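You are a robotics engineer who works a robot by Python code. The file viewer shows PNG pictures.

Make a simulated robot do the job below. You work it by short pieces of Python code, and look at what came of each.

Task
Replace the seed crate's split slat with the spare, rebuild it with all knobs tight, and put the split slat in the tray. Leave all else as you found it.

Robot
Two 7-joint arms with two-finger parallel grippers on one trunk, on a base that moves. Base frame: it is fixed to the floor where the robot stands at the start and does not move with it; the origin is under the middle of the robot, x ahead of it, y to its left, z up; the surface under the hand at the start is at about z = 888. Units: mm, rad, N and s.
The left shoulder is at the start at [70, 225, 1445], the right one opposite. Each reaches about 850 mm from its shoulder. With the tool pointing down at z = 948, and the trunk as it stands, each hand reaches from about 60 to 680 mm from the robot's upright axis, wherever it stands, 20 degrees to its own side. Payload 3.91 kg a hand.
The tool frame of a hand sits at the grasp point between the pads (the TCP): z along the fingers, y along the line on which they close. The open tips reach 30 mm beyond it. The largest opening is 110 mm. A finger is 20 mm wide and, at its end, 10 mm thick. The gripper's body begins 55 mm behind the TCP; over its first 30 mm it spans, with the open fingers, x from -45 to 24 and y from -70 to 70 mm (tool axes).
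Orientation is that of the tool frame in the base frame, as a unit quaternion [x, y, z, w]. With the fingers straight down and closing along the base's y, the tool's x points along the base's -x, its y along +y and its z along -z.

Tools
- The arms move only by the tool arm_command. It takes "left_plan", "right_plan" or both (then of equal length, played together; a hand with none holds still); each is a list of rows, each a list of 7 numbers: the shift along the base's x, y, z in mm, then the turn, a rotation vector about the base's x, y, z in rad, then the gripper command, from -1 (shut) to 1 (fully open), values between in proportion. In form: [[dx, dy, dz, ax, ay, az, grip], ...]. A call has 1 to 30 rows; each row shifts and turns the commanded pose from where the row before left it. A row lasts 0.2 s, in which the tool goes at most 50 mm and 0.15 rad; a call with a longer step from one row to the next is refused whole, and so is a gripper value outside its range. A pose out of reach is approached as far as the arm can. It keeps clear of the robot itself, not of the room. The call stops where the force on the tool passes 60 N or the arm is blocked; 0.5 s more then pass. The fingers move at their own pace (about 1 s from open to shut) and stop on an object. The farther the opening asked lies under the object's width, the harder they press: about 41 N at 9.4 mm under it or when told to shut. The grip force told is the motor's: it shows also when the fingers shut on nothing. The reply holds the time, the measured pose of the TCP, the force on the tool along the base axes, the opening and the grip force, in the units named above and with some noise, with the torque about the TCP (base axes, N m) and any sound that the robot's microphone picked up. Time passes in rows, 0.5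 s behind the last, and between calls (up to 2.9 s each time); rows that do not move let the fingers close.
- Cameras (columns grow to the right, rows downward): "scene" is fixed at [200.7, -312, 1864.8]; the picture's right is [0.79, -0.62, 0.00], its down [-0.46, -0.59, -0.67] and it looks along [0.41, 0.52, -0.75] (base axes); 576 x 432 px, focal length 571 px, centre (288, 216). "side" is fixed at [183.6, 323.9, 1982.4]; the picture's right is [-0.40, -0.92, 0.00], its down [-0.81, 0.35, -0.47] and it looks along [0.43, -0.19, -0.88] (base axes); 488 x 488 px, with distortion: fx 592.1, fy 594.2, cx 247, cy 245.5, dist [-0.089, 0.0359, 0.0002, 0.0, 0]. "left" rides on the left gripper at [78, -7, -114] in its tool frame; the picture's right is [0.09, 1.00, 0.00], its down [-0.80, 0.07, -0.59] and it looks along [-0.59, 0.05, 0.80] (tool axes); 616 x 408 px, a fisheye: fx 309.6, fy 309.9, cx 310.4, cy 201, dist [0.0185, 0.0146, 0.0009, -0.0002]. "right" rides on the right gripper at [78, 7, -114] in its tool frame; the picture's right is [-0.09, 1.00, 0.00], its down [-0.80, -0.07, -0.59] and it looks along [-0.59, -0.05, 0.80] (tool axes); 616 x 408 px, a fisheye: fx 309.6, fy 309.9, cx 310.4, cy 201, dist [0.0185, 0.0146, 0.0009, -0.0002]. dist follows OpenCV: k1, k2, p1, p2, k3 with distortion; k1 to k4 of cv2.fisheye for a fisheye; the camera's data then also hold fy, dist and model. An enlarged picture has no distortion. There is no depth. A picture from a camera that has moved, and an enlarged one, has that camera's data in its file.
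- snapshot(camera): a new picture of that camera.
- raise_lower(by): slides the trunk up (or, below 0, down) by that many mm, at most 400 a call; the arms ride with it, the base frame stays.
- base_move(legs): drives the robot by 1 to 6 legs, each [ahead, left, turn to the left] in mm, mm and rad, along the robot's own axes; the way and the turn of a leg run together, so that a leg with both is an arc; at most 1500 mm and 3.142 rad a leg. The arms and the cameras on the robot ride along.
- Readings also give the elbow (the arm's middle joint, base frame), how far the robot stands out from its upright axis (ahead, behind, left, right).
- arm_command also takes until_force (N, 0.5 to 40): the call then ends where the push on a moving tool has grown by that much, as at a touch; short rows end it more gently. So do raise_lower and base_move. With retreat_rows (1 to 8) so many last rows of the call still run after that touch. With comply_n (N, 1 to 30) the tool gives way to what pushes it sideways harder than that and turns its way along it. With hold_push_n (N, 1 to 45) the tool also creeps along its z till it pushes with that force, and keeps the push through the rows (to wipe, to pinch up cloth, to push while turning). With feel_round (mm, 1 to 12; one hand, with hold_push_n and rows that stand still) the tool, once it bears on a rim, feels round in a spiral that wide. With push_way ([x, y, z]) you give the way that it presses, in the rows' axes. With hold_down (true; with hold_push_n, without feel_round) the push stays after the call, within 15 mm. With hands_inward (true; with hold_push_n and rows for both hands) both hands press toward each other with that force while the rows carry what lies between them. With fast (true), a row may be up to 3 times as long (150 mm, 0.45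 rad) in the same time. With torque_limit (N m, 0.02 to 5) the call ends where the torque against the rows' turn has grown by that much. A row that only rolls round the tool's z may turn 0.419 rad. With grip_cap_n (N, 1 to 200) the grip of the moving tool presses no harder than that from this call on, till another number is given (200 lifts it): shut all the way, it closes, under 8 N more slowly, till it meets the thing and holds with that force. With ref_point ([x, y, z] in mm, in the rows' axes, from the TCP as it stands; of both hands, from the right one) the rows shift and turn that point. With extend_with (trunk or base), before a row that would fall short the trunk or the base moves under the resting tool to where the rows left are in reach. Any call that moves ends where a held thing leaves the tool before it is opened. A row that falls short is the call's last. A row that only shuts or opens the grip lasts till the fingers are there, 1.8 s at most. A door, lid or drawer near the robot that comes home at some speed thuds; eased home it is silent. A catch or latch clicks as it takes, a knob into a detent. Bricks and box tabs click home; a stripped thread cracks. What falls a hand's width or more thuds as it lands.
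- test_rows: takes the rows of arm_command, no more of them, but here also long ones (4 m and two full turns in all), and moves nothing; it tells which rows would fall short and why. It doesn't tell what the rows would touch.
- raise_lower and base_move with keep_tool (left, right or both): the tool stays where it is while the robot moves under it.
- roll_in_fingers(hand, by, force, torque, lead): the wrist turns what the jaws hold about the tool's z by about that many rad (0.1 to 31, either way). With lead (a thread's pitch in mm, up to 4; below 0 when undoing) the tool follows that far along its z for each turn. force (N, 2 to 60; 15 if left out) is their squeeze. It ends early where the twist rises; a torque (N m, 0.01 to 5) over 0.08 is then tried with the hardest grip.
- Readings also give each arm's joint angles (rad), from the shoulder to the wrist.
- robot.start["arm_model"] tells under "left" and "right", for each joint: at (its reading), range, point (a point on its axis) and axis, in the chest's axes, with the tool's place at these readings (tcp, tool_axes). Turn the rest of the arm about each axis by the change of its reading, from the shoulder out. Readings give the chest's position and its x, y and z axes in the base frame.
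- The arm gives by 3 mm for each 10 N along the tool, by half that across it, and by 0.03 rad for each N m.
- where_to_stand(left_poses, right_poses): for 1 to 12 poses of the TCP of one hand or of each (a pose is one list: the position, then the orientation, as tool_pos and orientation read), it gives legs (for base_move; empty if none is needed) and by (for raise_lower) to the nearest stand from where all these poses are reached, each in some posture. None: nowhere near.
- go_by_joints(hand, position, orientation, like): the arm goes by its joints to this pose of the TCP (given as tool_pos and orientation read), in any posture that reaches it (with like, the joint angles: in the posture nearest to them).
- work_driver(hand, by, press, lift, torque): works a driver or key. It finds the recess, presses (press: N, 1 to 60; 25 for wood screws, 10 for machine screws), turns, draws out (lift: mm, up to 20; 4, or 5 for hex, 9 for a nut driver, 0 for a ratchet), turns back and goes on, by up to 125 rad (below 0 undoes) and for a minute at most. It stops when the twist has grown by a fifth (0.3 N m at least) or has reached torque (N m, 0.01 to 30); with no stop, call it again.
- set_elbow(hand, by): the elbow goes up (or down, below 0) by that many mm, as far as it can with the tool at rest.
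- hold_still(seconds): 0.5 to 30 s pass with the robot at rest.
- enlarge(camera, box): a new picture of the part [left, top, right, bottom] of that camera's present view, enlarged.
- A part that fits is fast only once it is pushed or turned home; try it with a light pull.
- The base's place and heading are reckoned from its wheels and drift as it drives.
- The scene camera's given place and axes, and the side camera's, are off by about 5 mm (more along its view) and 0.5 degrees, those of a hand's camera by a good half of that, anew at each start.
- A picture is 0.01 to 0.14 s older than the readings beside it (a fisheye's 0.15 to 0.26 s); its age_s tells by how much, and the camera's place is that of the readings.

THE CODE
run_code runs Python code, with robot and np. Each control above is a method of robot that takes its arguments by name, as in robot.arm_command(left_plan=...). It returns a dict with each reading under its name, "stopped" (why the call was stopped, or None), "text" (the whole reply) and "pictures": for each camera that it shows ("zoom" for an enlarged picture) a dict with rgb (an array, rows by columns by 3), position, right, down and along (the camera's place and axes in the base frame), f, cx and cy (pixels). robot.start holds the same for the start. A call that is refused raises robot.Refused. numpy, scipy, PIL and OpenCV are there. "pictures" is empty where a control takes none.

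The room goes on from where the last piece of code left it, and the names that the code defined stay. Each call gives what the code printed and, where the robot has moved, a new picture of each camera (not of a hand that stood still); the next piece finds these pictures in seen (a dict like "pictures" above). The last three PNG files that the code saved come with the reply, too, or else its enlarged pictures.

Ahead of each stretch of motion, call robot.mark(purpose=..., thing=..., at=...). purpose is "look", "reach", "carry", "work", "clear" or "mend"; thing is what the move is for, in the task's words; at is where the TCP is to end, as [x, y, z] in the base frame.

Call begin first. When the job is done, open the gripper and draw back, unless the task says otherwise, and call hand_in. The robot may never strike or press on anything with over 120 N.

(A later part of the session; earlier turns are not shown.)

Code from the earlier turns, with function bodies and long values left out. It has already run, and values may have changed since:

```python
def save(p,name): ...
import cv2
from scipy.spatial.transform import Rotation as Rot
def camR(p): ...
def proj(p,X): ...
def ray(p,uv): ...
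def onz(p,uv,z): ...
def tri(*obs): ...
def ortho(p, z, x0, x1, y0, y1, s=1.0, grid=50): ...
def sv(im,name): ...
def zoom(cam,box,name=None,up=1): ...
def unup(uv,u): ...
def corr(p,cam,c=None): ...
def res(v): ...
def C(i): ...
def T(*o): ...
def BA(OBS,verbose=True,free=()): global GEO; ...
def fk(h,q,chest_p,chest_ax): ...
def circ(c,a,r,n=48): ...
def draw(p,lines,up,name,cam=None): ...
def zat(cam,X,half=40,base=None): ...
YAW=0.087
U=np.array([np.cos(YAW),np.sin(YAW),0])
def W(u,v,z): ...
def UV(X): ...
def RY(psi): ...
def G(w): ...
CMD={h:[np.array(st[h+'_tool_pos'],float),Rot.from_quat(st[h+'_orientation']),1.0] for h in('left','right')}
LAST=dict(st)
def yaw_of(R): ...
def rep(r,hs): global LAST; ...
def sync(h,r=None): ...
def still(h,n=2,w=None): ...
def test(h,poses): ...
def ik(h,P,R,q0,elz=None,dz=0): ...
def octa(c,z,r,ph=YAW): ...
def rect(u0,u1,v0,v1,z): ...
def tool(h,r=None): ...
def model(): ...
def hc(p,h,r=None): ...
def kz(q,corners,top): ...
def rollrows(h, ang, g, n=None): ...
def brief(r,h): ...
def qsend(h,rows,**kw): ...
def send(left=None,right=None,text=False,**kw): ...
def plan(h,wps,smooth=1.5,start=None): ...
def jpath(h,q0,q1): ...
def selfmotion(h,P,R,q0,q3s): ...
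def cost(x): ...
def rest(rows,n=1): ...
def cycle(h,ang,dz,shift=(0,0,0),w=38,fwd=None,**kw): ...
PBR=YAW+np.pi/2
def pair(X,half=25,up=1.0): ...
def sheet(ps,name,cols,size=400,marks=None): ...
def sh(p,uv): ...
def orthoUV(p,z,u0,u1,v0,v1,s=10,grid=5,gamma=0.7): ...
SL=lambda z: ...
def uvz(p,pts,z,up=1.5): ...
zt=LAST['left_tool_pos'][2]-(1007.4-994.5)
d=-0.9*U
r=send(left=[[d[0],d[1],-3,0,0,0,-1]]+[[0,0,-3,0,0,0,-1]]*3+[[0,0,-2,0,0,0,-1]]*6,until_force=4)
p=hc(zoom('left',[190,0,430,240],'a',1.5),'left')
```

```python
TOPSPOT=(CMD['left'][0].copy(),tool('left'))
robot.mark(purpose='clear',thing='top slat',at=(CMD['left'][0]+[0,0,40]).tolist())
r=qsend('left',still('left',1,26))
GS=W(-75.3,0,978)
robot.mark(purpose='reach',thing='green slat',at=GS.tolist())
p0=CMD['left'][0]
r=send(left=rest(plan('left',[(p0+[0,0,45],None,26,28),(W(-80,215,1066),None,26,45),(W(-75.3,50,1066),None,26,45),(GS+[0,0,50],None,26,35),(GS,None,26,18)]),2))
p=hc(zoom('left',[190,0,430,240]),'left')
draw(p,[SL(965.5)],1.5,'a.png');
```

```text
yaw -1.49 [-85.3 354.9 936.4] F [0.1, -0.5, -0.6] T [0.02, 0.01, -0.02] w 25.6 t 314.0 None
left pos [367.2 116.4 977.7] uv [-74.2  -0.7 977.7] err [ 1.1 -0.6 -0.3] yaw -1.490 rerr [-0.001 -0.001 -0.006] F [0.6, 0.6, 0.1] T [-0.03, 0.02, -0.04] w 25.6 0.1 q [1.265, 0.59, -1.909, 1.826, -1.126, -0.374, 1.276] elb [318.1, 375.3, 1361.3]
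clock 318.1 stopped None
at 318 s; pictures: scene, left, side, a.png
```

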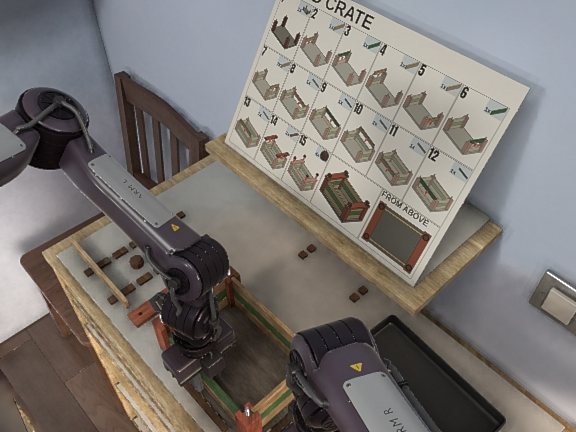

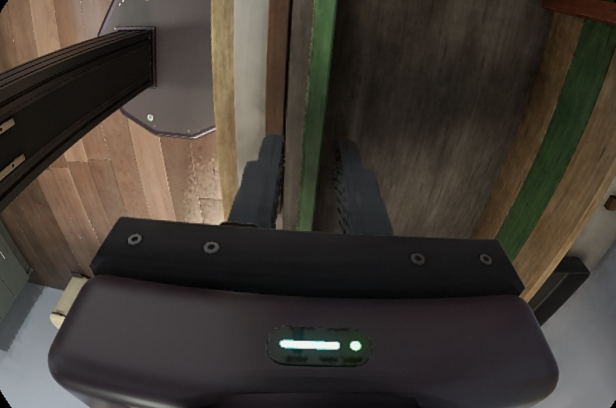

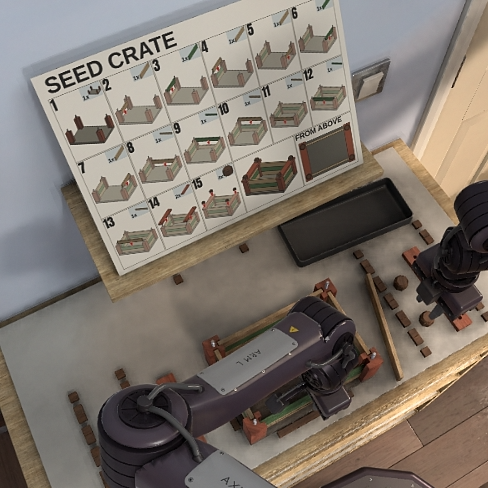

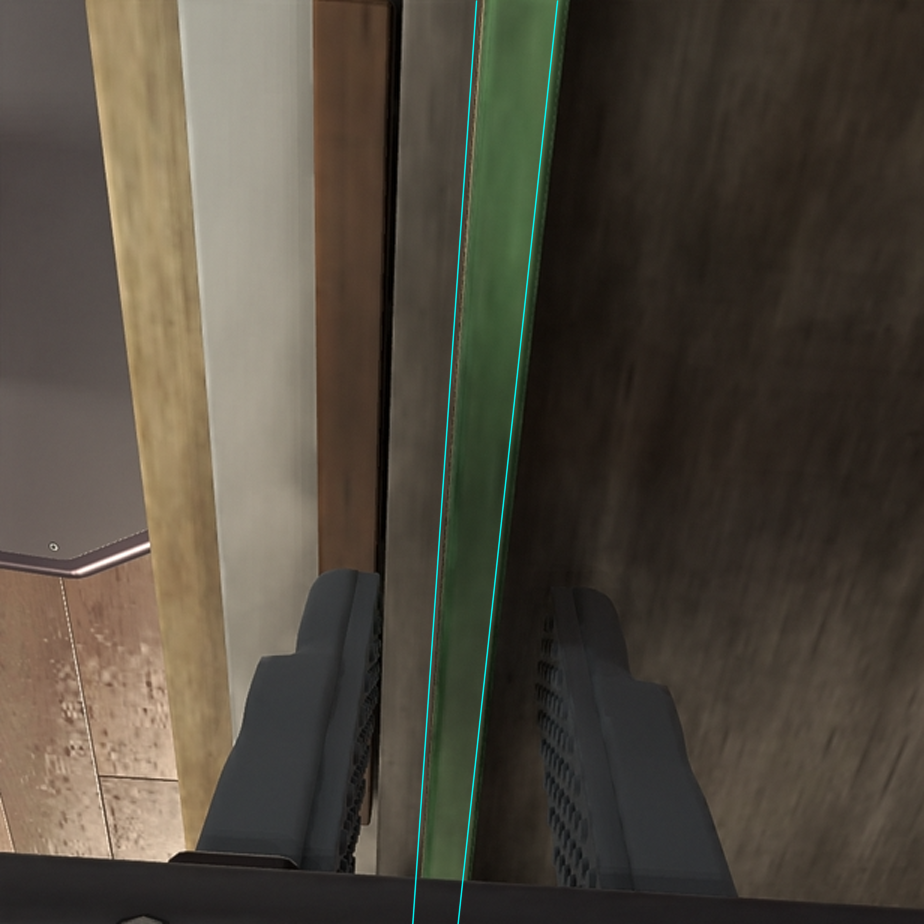

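```python
r=send(left=[[0,0,0,0,0,0,-1],[0,0,0,0,0,0,-1]])
GSP=(CMD['left'][0].copy(),tool('left'))
robot.mark(purpose='carry',thing='green slat',at=W(-75,260,1076).tolist())
r=send(left=[[0,0,5,0,0,0,-1]]*13,until_force=8)
if not r['stopped']:
    r=send(left=rest(plan('left',[(W(-75.3,0,1078),None,0,20),(W(-75.3,260,1078),None,0,45)]),1))
```

```text
left pos [367.  116.3 978. ] uv [-74.4  -0.7 978. ] err [ 0.9 -0.7  0. ] yaw -1.490 rerr [-0.001 -0.001 -0.006] F [0.0, -0.3, 0.5] T [-0.01, 0.01, 0.03] w 6.6 41.1 q [1.265, 0.59, -1.909, 1.826, -1.127, -0.372, 1.276] elb [318.1, 375.3, 1361.3]
clock 319.1 stopped None
left pos [ 366.8  117.  1043.8] uv [ -74.6   -0.  1043.8] err [0.7 0.  0.8] yaw -1.490 rerr [-0.001 -0.001 -0.006] F [-0.3, 0.0, 0.0] T [0.03, -0.01, -0.01] w 6.6 40.7 q [1.398, 0.637, -1.847, 1.979, -1.269, -0.281, 1.401] elb [317.5, 387.2, 1394.3]
clock 322.1 stopped None
left pos [ 346.2  376.7 1075.5] uv [ -72.5  260.5 1075.5] err [ 2.7  0.7 -2.5] yaw -1.490 rerr [ 0.    -0.006 -0.006] F [-0.4, -0.1, -0.6] T [0.0, 0.03, -0.01] w 6.6 40.4 q [1.614, 1.482, -1.993, 2.058, -1.223, -0.173, 0.627] elb [113.5, 523.9, 1438.1]
clock 325.3 stopped None
at 325 s; pictures: scene, left, side
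```

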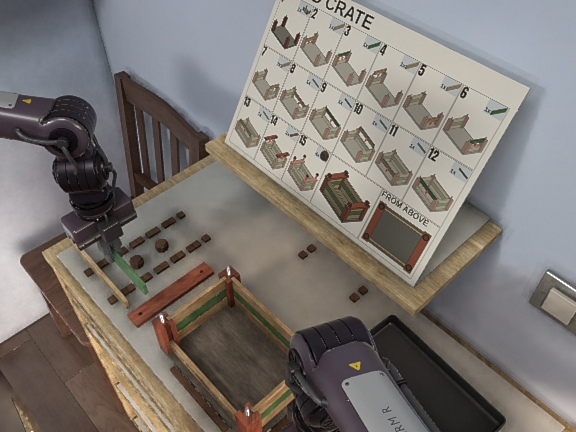

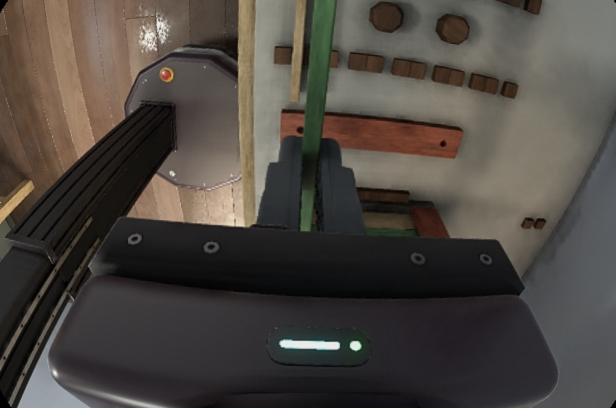

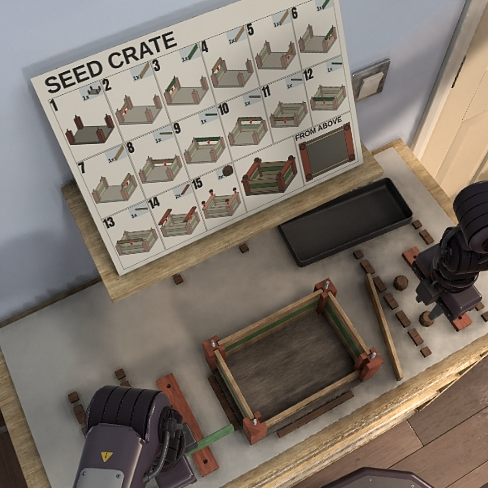

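```python
pa=zat('scene',W(-75,20,925),55);pb=zat('side',W(-75,0,925),60)
sv(cv2.resize(pa['rgb'],None,fx=1.5,fy=1.5,interpolation=cv2.INTER_CUBIC),'a.png');sv(cv2.resize(pb['rgb'],None,fx=1.5,fy=1.5,interpolation=cv2.INTER_CUBIC),'b.png')
def lean(psi,th): return Rot.from_rotvec(-th*np.array([-np.sin(psi-np.pi/2),np.cos(psi-np.pi/2),0]))*RY(psi)
PT_=np.pi/2+0.012
print(lean(PT_,0.61).apply([0,0,1]))
TRAY=np.array([676,-117,938.])
test('right',[(W(-72,-50,1066),PBR),(W(-75,0,1030),PBR),(W(-75,0,953),PBR),(W(-75,0,1078),PBR),(W(-30,-255,1078),PBR),(W(130,-262,1010),lean(PT_,0.44)),(TRAY+[0,0,15],lean(PT_,0.61)),(TRAY-[0,0,8],lean(PT_,0.61))])
q=np.array(LAST['right_joint angles'])
for P,R in((W(130,-262,1010),lean(PT_,0.44)),(TRAY,lean(PT_,0.61))):
    for ez in(1300,1360,1420):
        qq,J,e=ik('right',P,R,q,ez);print(qq.round(2),J[3:].round(0).tolist(),round(e,1))
```

```text
[ 0.57282621  0.00687424 -0.81964802]
right every row is in reach
[ 0.98  0.52 -1.32  1.33 -0.93 -0.71  0.43] [[298.0, -357.0, 1300.0], [507.0, -172.0, 1242.0], [512.0, -127.0, 1182.0], [536.0, -127.0, 1132.0]] 0.0
[ 1.26  0.49 -1.76  1.35 -0.85 -0.5   0.71] [[330.0, -351.0, 1360.0], [506.0, -155.0, 1251.0], [512.0, -127.0, 1182.0], [536.0, -127.0, 1132.0]] 0.0
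[ 1.52  0.38 -2.18  1.37 -0.71 -0.31  0.99] [[354.0, -322.0, 1420.0], [499.0, -140.0, 1255.0], [513.0, -127.0, 1182.0], [536.0, -127.0, 1132.0]] 0.0
[ 1.06  0.24 -1.7   0.79 -0.46 -0.44  0.34] [[328.0, -278.0, 1300.0], [537.0, -149.0, 1155.0], [567.0, -118.0, 1094.0], [599.0, -118.0, 1049.0]] 0.0
[ 1.33  0.05 -2.49  0.81 -0.38 -0.16  1.08] [[358.0, -230.0, 1360.0], [534.0, -124.0, 1161.0], [567.0, -118.0, 1094.0], [599.0, -118.0, 1049.0]] 0.0
[ 1.37  0.04 -2.57  0.86 -0.36 -0.15  1.16] [[362.0, -227.0, 1372.0], [531.0, -125.0, 1165.0], [565.0, -120.0, 1098.0], [596.0, -119.0, 1053.0]] 5.5
at 325 s; pictures: scene, side, a.png, b.png
```

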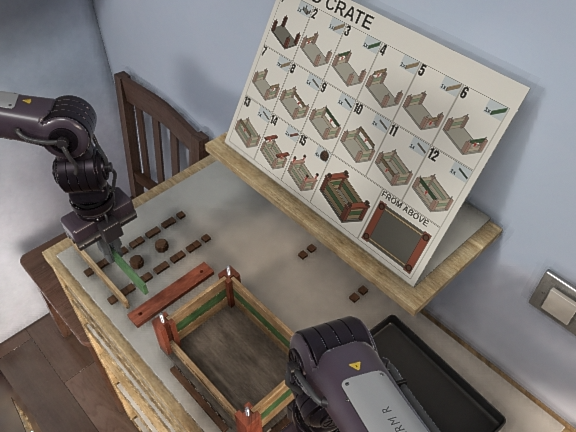

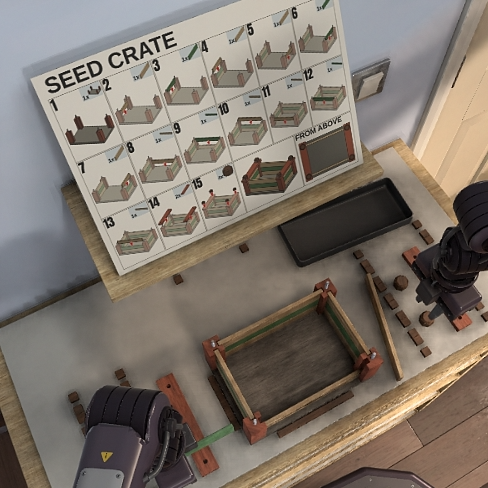

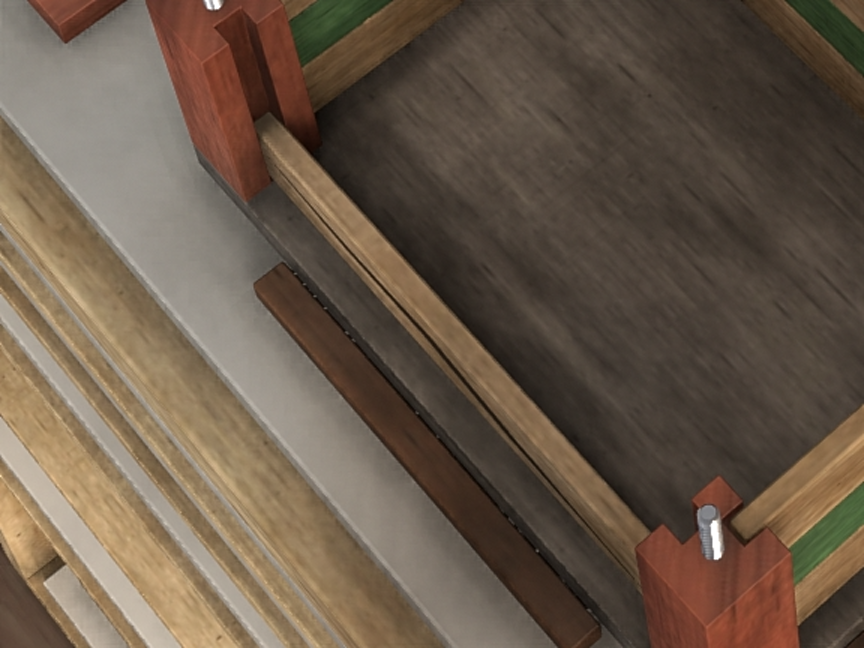

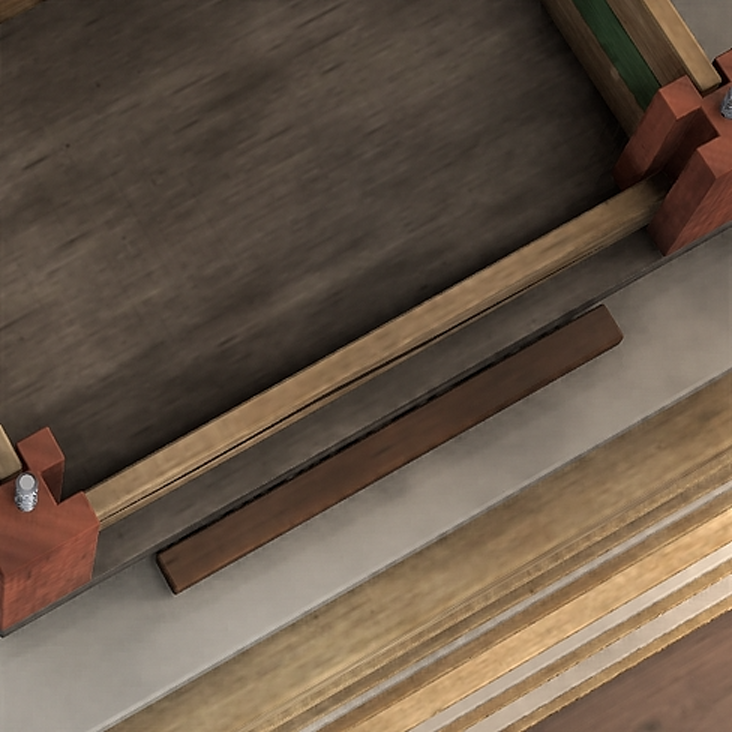

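```python
print(np.array(LAST['right_tool_pos'])-CMD['right'][0]);sync('right')
BS=W(-74.6,0.5,952)
robot.mark(purpose='reach',thing='split slat',at=BS.tolist())
r=send(right=rest(plan('right',[(W(-72,-55,1066),PBR,26,42),(BS+[0,0,75],PBR,26,35),(BS,PBR,26,20)]),2))
p=hc(zoom('right',[190,0,430,240]),'right')
draw(p,[SL(937)],1.5,'a.png');
```

```text
[-0.64277552  0.3368073   0.        ]
right pos [365.5 118.3 952.2] uv [-75.8   1.4 952.2] err [-1.2  0.8  0.2] yaw 1.659 rerr [ 0.    -0.003  0.001] F [-0.9, -0.8, 0.0] T [-0.01, 0.0, -0.03] w 25.7 0.1 q [1.258, -0.225, -2.019, 1.192, -1.11, -0.155, 1.365] elb [339.9, -139.4, 1345.4]
clock 328.1 stopped None
at 328 s; pictures: scene, right, side, a.png
```

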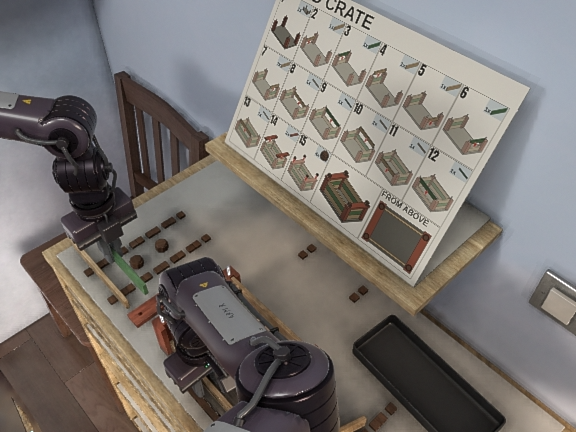

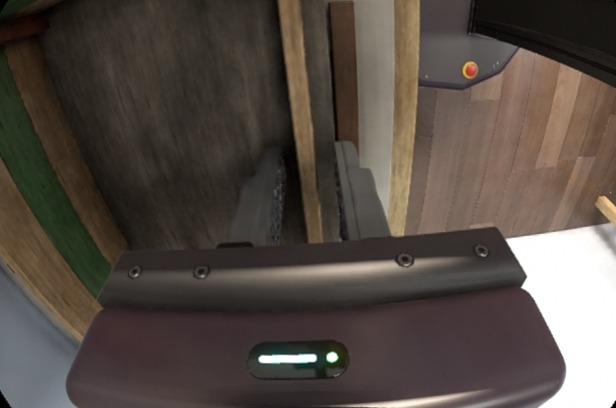

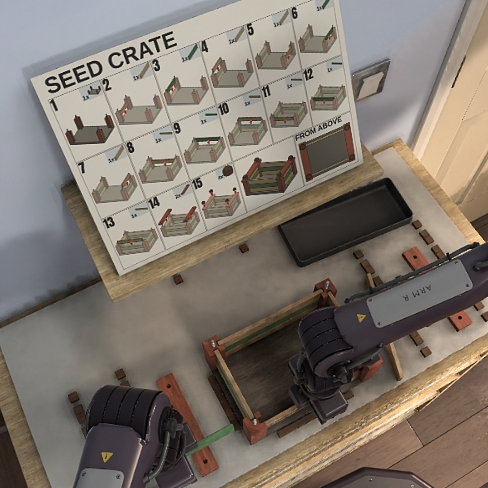

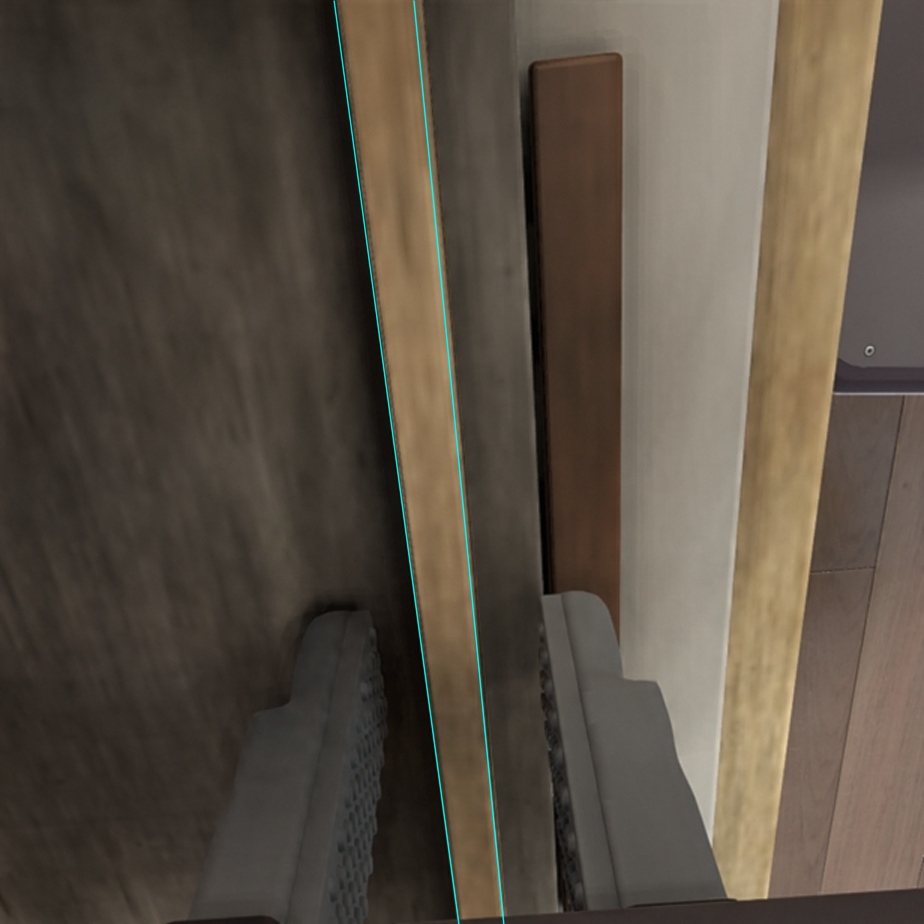

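```python
r=send(right=[[0,0,0,0,0,0,-1],[0,0,0,0,0,0,-1]])
BSP=(CMD['right'][0].copy(),tool('right'))
BS0=hc(zoom('right',[190,0,430,240],'a',1.5),'right')
robot.mark(purpose='carry',thing='split slat',at=TRAY.tolist())
r=send(right=[[0,0,5,0,0,0,-1]]*20,until_force=8)
BS1=hc(zoom('right',[190,0,430,240],'b',1.5),'right');BSP1=(CMD['right'][0].copy(),tool('right'))
```

```text
right pos [365.5 118.  952.4] uv [-75.8   1.1 952.4] err [-1.2  0.5  0.4] yaw 1.659 rerr [ 0.    -0.003  0.001] F [0.5, -0.3, -0.2] T [0.05, 0.0, 0.02] w 6.8 41.0 q [1.258, -0.225, -2.019, 1.192, -1.112, -0.154, 1.365] elb [341.7, -140.9, 1341.8]
clock 329.3 stopped None
right pos [ 366.4  117.1 1051.9] uv [ -75.     0.1 1051.9] err [-0.3 -0.4 -0.1] yaw 1.659 rerr [ 0.    -0.003  0.001] F [0.1, 0.2, -0.8] T [-0.01, -0.02, 0.02] w 6.8 41.3 q [1.422, -0.15, -1.836, 1.421, -1.307, -0.113, 1.489] elb [362.0, -161.0, 1394.3]
clock 334.4 stopped None
at 334 s; pictures: scene, right, side, a.png, b.png
```

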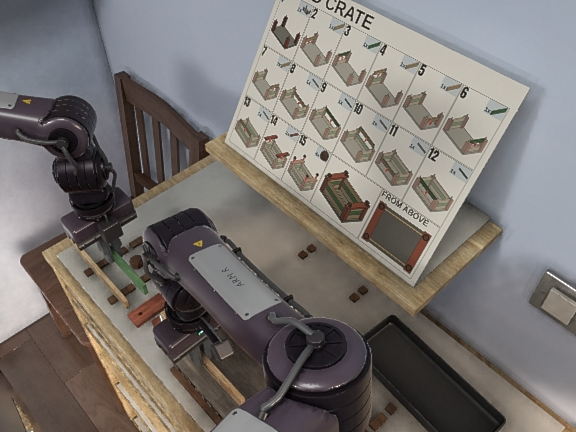

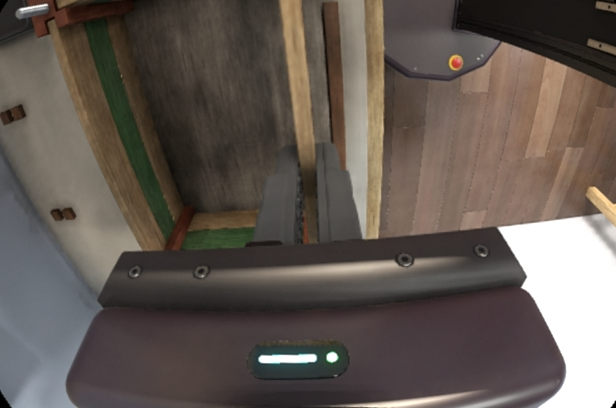

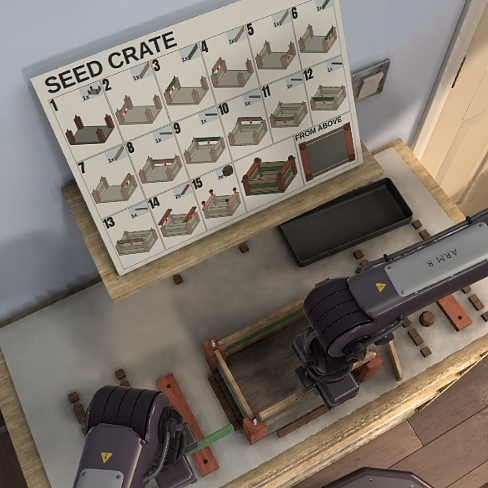

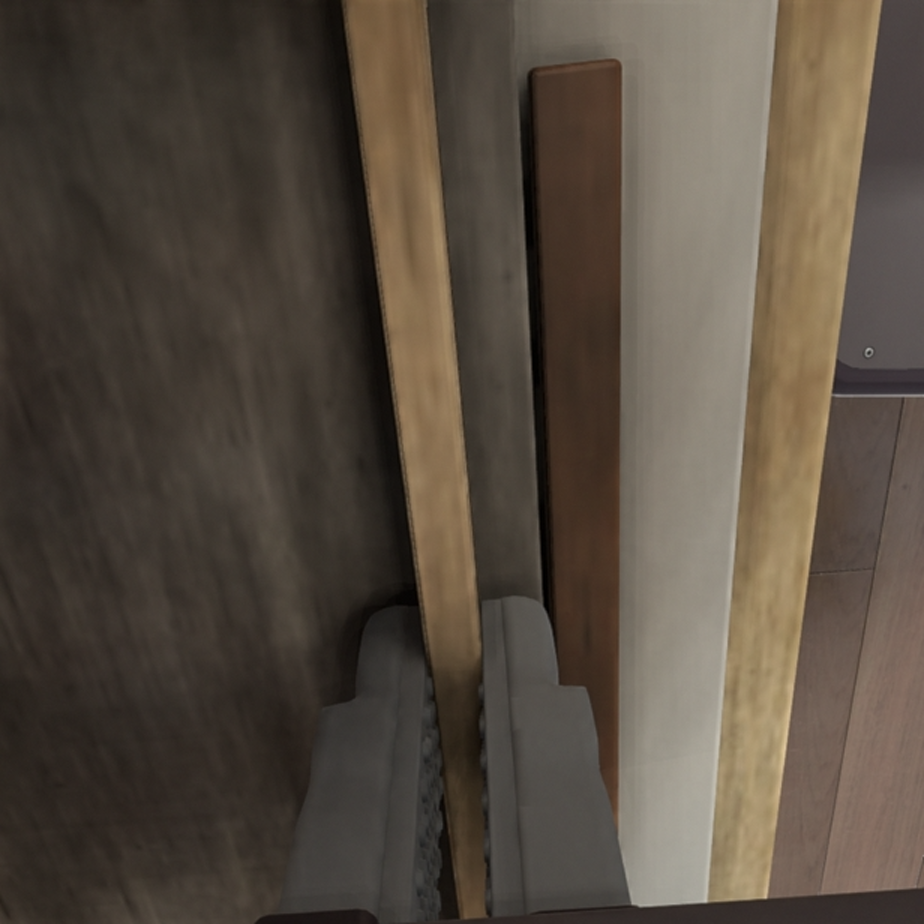

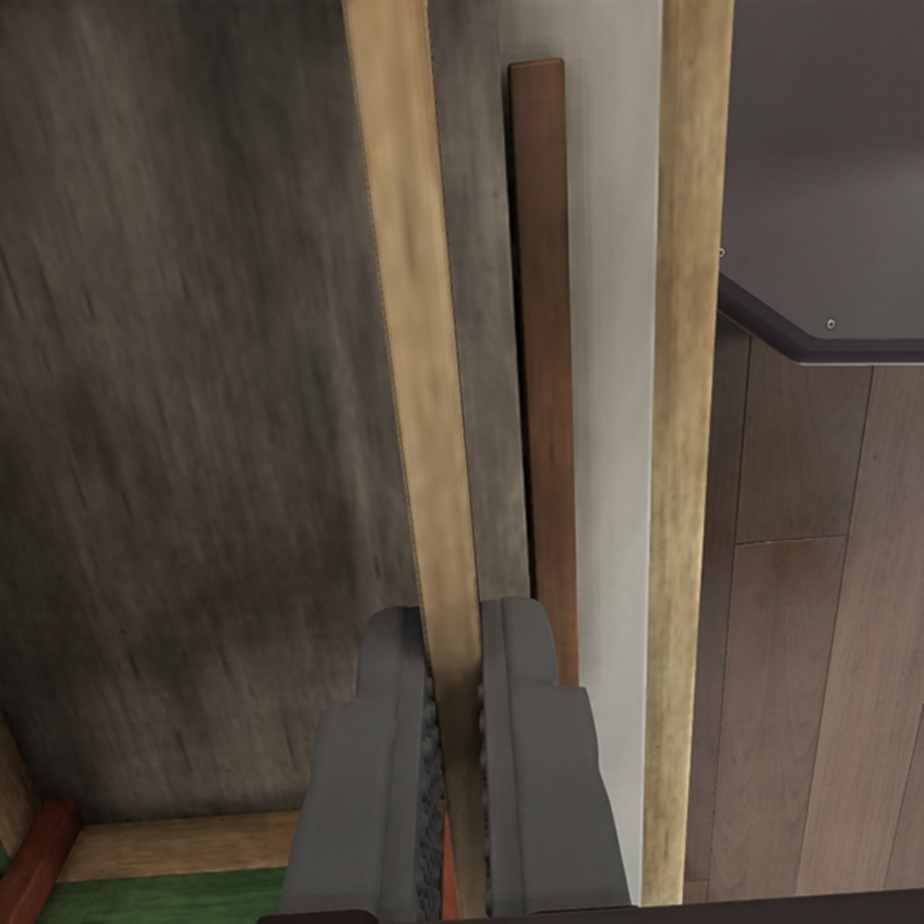

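```python
REF={}
REF['r']=hc(zoom('right',[330,0,616,200],'a',1.5),'right')
def endviews(z=1015):
    ps=[zat('side',W(-75,105,z),24),zat('scene',W(-75,105,z),21),zat('side',W(-75,-105,z),24),zat('scene',W(-75,-105,z),21)]
    return ps
REF['e']=endviews();sheet(REF['e'],'b.png',2,430)
```

```text
at 334 s; pictures: a.png, b.png
```

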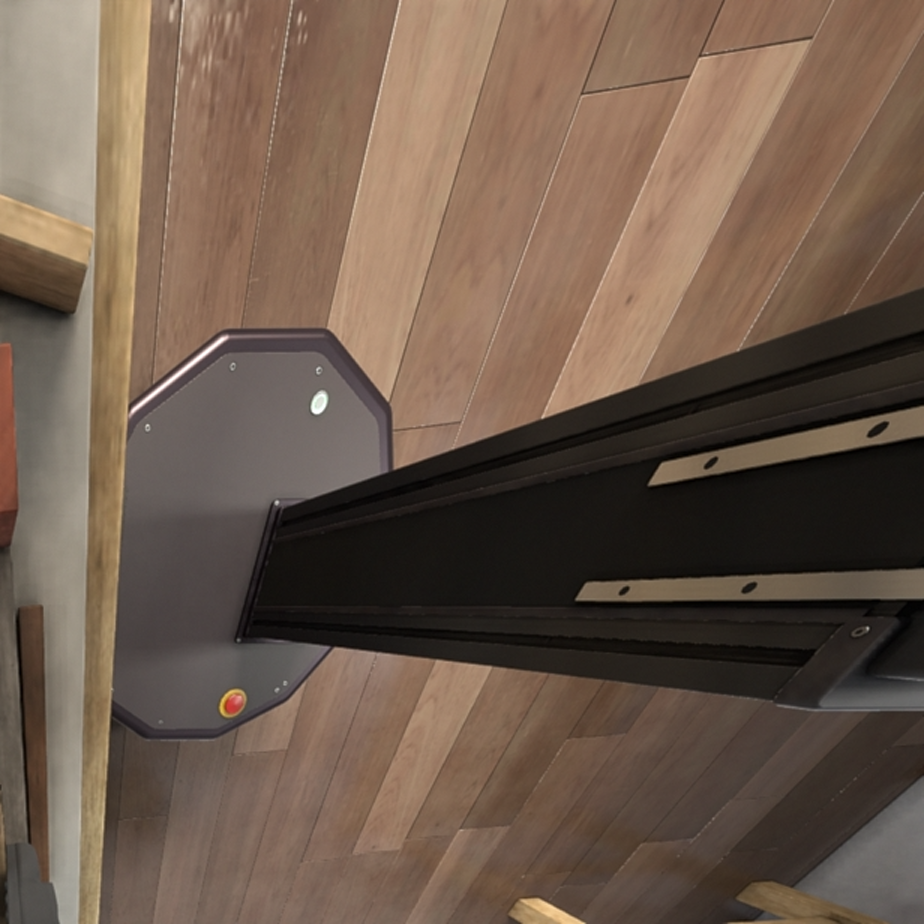

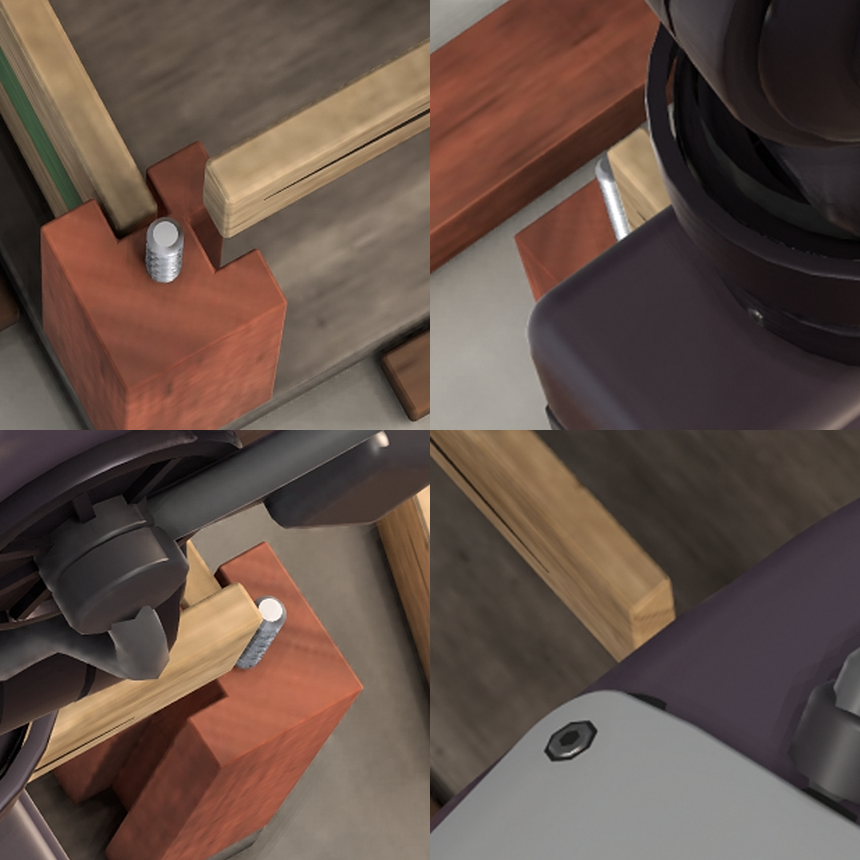

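```python
REF['r']=hc(zoom('right',[215,0,616,120],'a',1.5),'right')
RT=lean(PT_,0.61)
rows=plan('right',[(W(-75,0,1080),None,0,22),(W(-35,-255,1080),None,0,45),(W(130,-262,1012),lean(PT_,0.44),0,42),(TRAY+[0,0,32],RT,0,35),(TRAY+[0,0,10],RT,0,18)])
print(len(rows))
r=send(right=rest(rows,1))
```

```text
17
right pos [ 675.  -117.1  949.3] uv [ 212.1 -260.   949.3] err [-1.  -0.1  1.3] yaw 1.579 rerr [ 0.002 -0.004 -0.003] F [-0.9, 0.2, -0.6] T [-0.01, -0.01, -0.03] w 6.8 41.2 q [1.269, 0.223, -2.101, 0.909, -0.473, -0.33, 0.738] elb [350.3, -274.0, 1348.2]
clock 338.6 stopped None
at 339 s; pictures: scene, right, side, a.png
```

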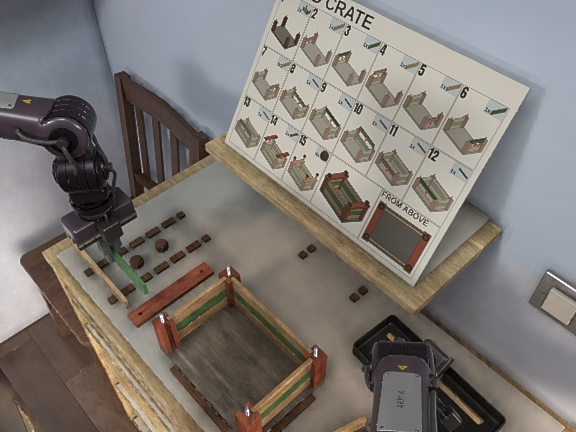

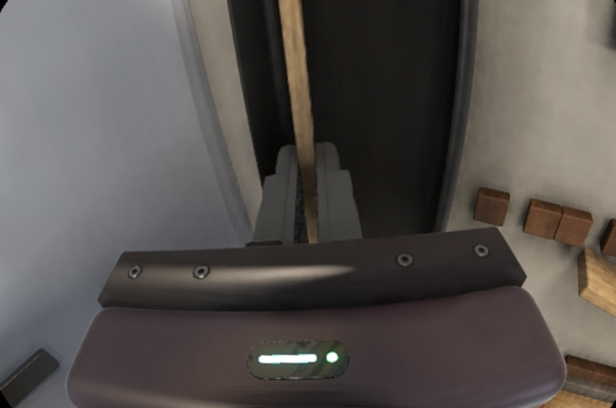

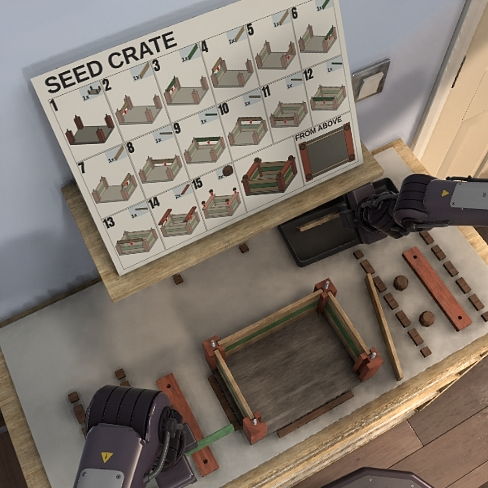

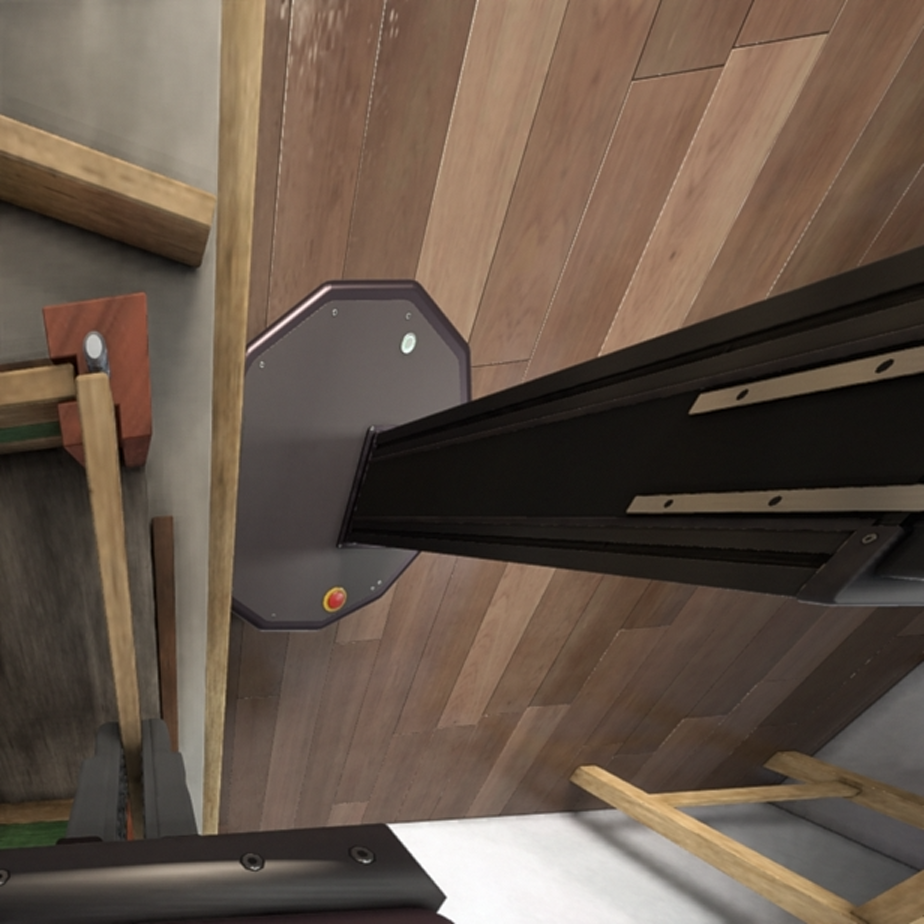

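```python
r=send(right=[[0,0,-2,0,0,0,-1]]*10,until_force=3)
pa=zat('scene',W(-18,-198,920),70);pb=zat('side',W(-18,-198,920),65)
sv(np.hstack([orthoUV(pb,926.5,-135,100,-250,-140,4,10),orthoUV(pa,926.5,-135,100,-250,-140,4,10)]),'a.png')
```

```text
right pos [ 675.6 -116.3  936.8] uv [ 212.8 -259.3  936.8] err [-0.4  0.7  0. ] yaw 1.579 rerr [ 0.002 -0.004 -0.003] F [-0.8, -0.2, 0.3] T [0.01, -0.01, 0.0] w 6.8 41.1 q [1.236, 0.199, -2.103, 0.85, -0.45, -0.314, 0.723] elb [347.6, -266.8, 1335.1]
clock 340.6 stopped stopped in row 8 (right hand): the force on the tool changed by as much as was asked; the commanded pose now lies on the row's line, as far along as the tool got
at 341 s; pictures: scene, right, side, a.png
```

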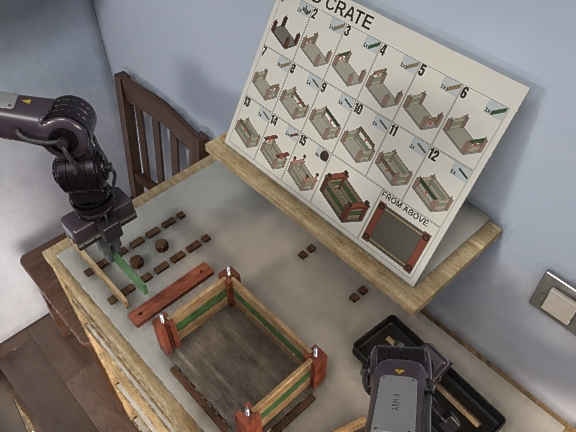

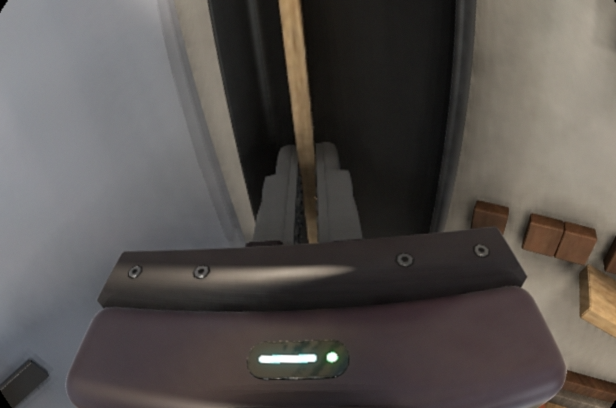

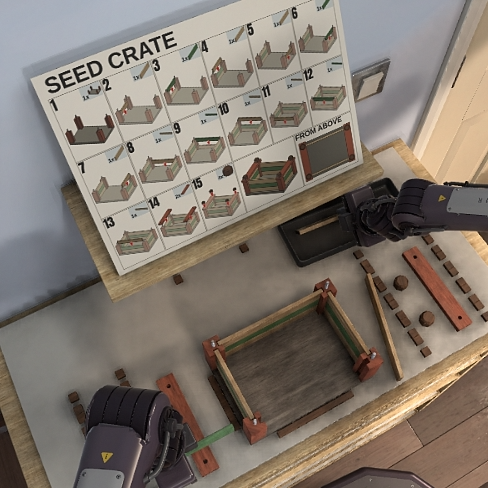

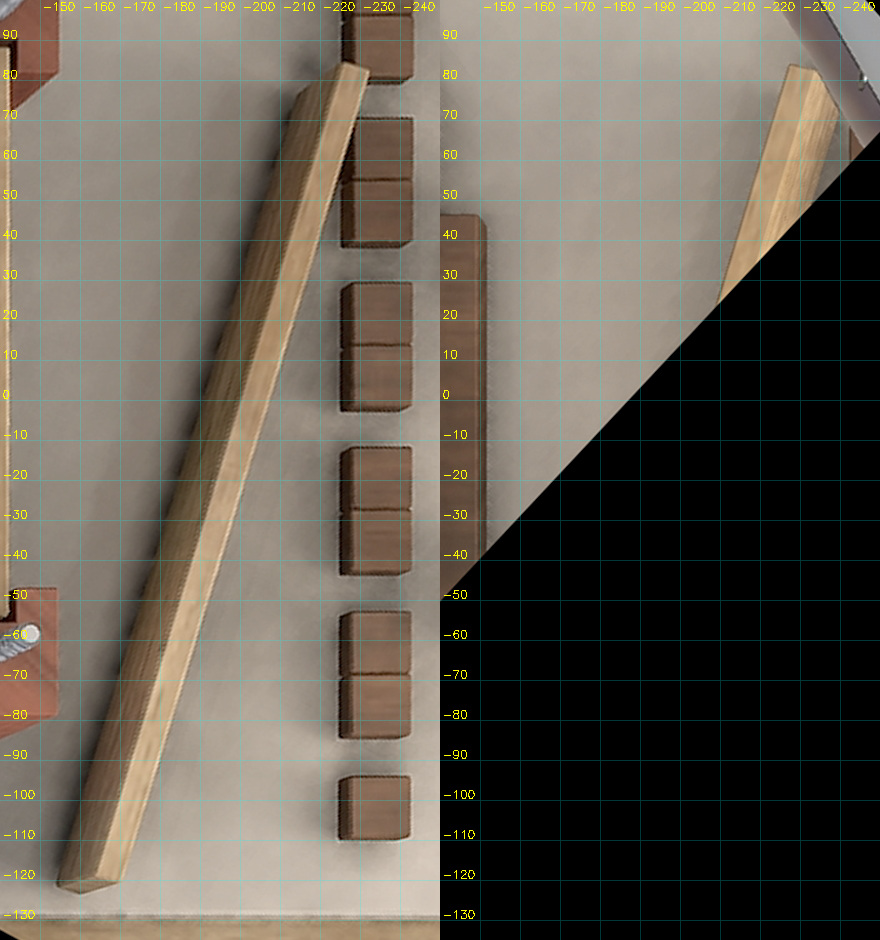

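```python
PSP=YAW-0.2948+np.pi
SPC=W(-18.2+0.3,-198.1+1.0,942.5)
p0=CMD['right'][0];zt=RT.apply([0,0,1])
back=p0-45*zt+[0,0,6]
rows=plan('right',[(back,None,20,18),(W(90,-235,1015),Rot.from_rotvec([0,0,0.6])*lean(PT_,0.25),26,42),(SPC+[0,0,50],PSP,26,38),(SPC+[0,0,24],PSP,26,18)])
print(robot.test_rows(right_plan=rows)['text'],len(rows))
robot.mark(purpose='clear',thing='split slat',at=back.tolist())
r=qsend('right',still('right',1,20))
robot.mark(purpose='reach',thing='spare slat',at=SPC.tolist())
r=send(right=rest(rows,1))
p=hc(zoom('right',[190,0,430,240],'a',1.5),'right')
pt=zat('side',np.array([680,-110,910]),80);sv(cv2.resize(pt['rgb'],None,fx=1.5,fy=1.5,interpolation=cv2.INTER_CUBIC),'b.png')
```

```text
every row is in reach 17
 yaw 1.58 [ 213.9 -260.   939.6] F [0.5, -0.5, 6.0] T [0.0, 0.0, 0.02] w 19.2 t 341.7 None
right pos [438.9 -73.8 967.8] uv [ -19.3 -196.4  967.8] err [-1.5  0.6  1.3] yaw 2.937 rerr [-0.002  0.004  0.003] F [0.2, 0.9, -1.0] T [0.0, -0.01, 0.03] w 25.7 0.0 q [1.464, 0.288, -2.161, 1.52, -0.946, -0.072, -0.126] elb [357.6, -295.3, 1398.7]
clock 345.7 stopped None
at 346 s; pictures: scene, right, side, a.png, b.png
```

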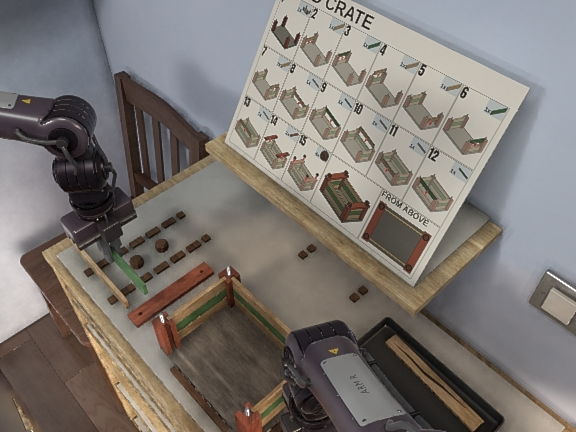

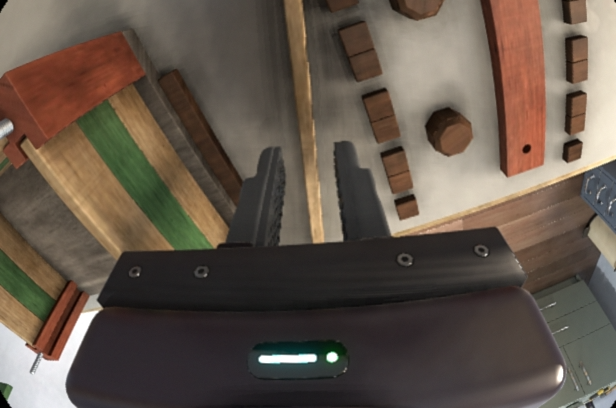

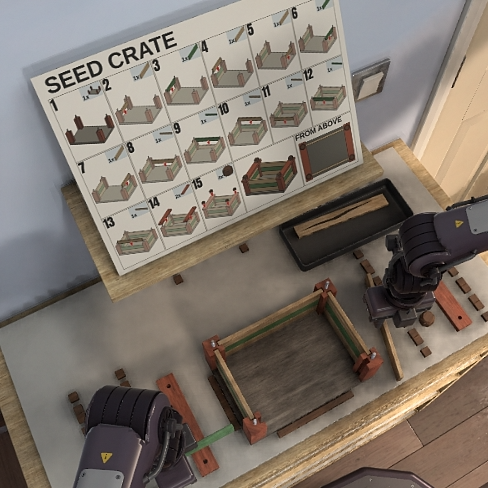

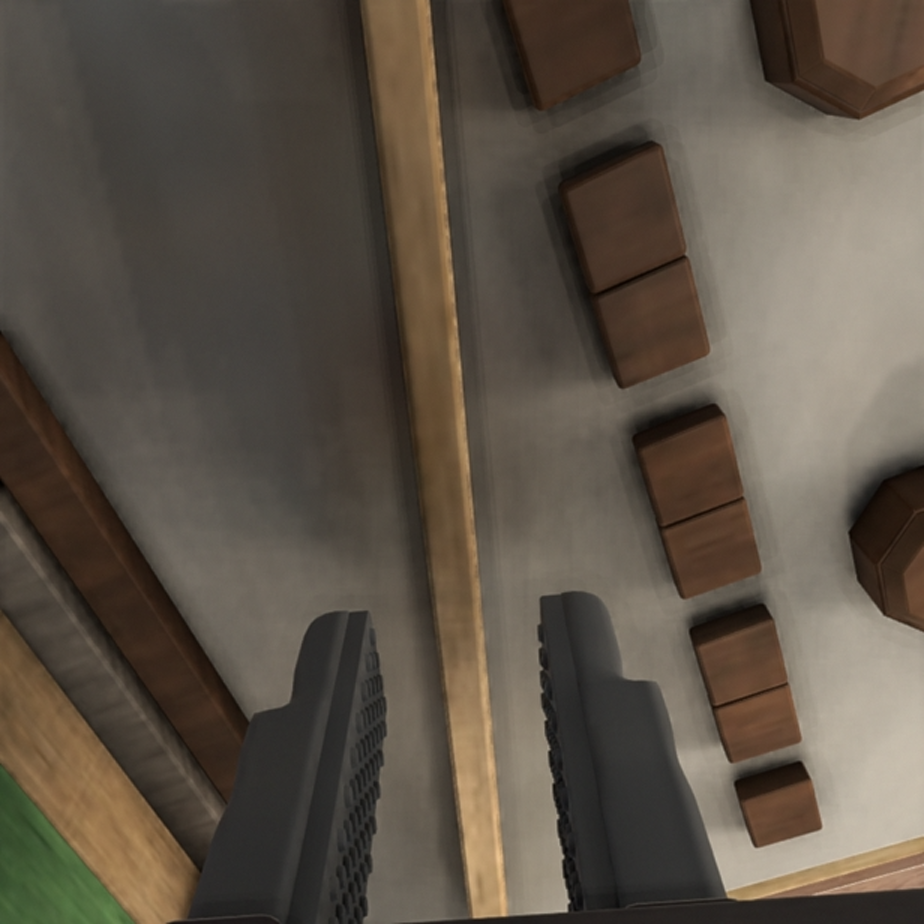

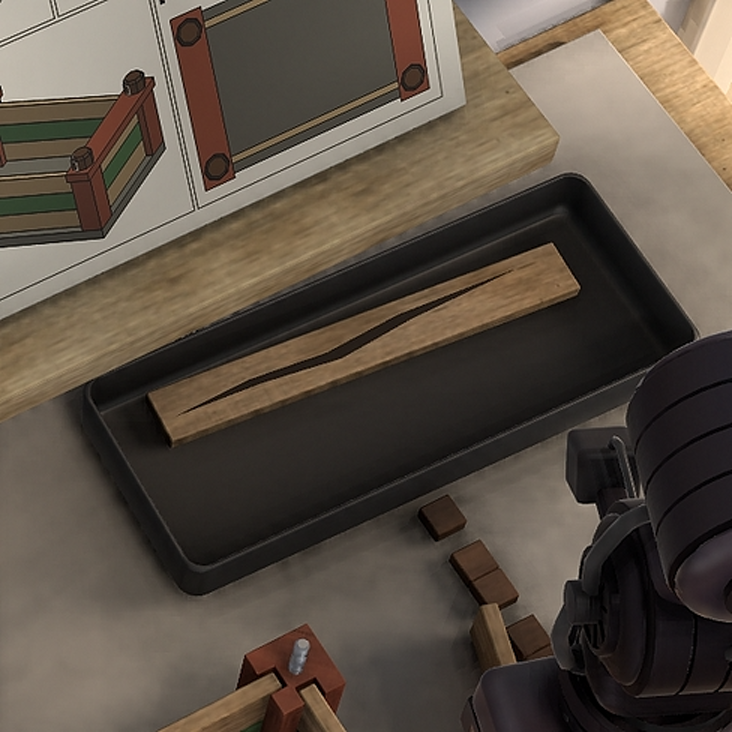

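```python
P,R=tool('right')
def intool(p,pts,z,h,up=1.5):
    P,R=tool(h);return [R.inv().apply(onz(p,unup(t,up),z)-P).round(1).tolist() for t in pts]
print(intool(p,[(363,10),(431,10),(421,500),(473,500),(469,900),(505,900)],926.5,'right'))
print('true centre in tool',R.inv().apply(W(-18.2,-198.1,926.5)-P))
print('seams',uvz(p,[(640,274),(703,513),(751,695)],904.7))
sv(orthoUV(pt,920,140,330,-420,-100,2.5,20),'a.png')
```

```text
[[84.1, -3.7, 41.0], [83.3, 4.5, 41.0], [22.7, -4.1, 41.2], [21.9, 4.2, 41.2], [-64.7, -4.4, 41.5], [-65.4, 3.2, 41.6]]
true centre in tool [ 1.74217185  1.23915952 41.29680742]
seams [[16.9, -242.4], [-25.6, -242.2], [-67.8, -242.0]]
at 346 s; pictures: a.png
```

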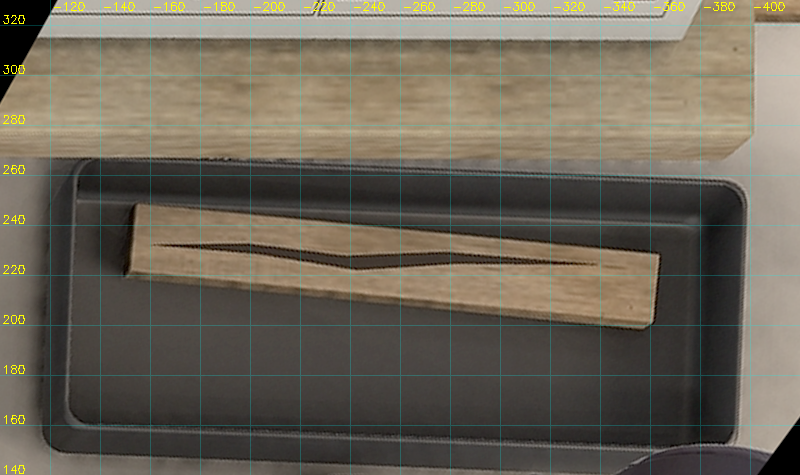

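```python
r=send(right=plan('right',[(CMD['right'][0]+[0,0,-24.5],None,26,7)]),until_force=5)
if not r['stopped']:
    r=send(right=[[0,0,0,0,0,0,-1],[0,0,0,0,0,0,-1]])
    SPG=tool('right')
    p=hc(zoom('right',[190,0,430,240],'a',1.5),'right')
```

```text
right pos [441.8 -74.8 942.4] uv [ -16.5 -197.6  942.4] err [ 1.4 -0.4  0.4] yaw 2.937 rerr [0.    0.002 0.003] F [0.6, 0.4, 0.1] T [-0.01, 0.01, -0.04] w 25.7 0.2 q [1.41, 0.264, -2.178, 1.45, -0.908, -0.08, -0.157] elb [358.4, -287.1, 1382.6]
clock 347.3 stopped None
right pos [441.7 -75.3 942.7] uv [ -16.7 -198.1  942.7] err [ 1.3 -0.9  0.7] yaw 2.937 rerr [-0.002  0.004  0.003] F [-0.2, 0.6, 0.4] T [0.0, 0.0, 0.0] w 7.0 40.8 q [1.41, 0.264, -2.178, 1.45, -0.909, -0.079, -0.157] elb [358.4, -287.1, 1382.6]
clock 348.4 stopped None
at 348 s; pictures: scene, right, side, a.png
```

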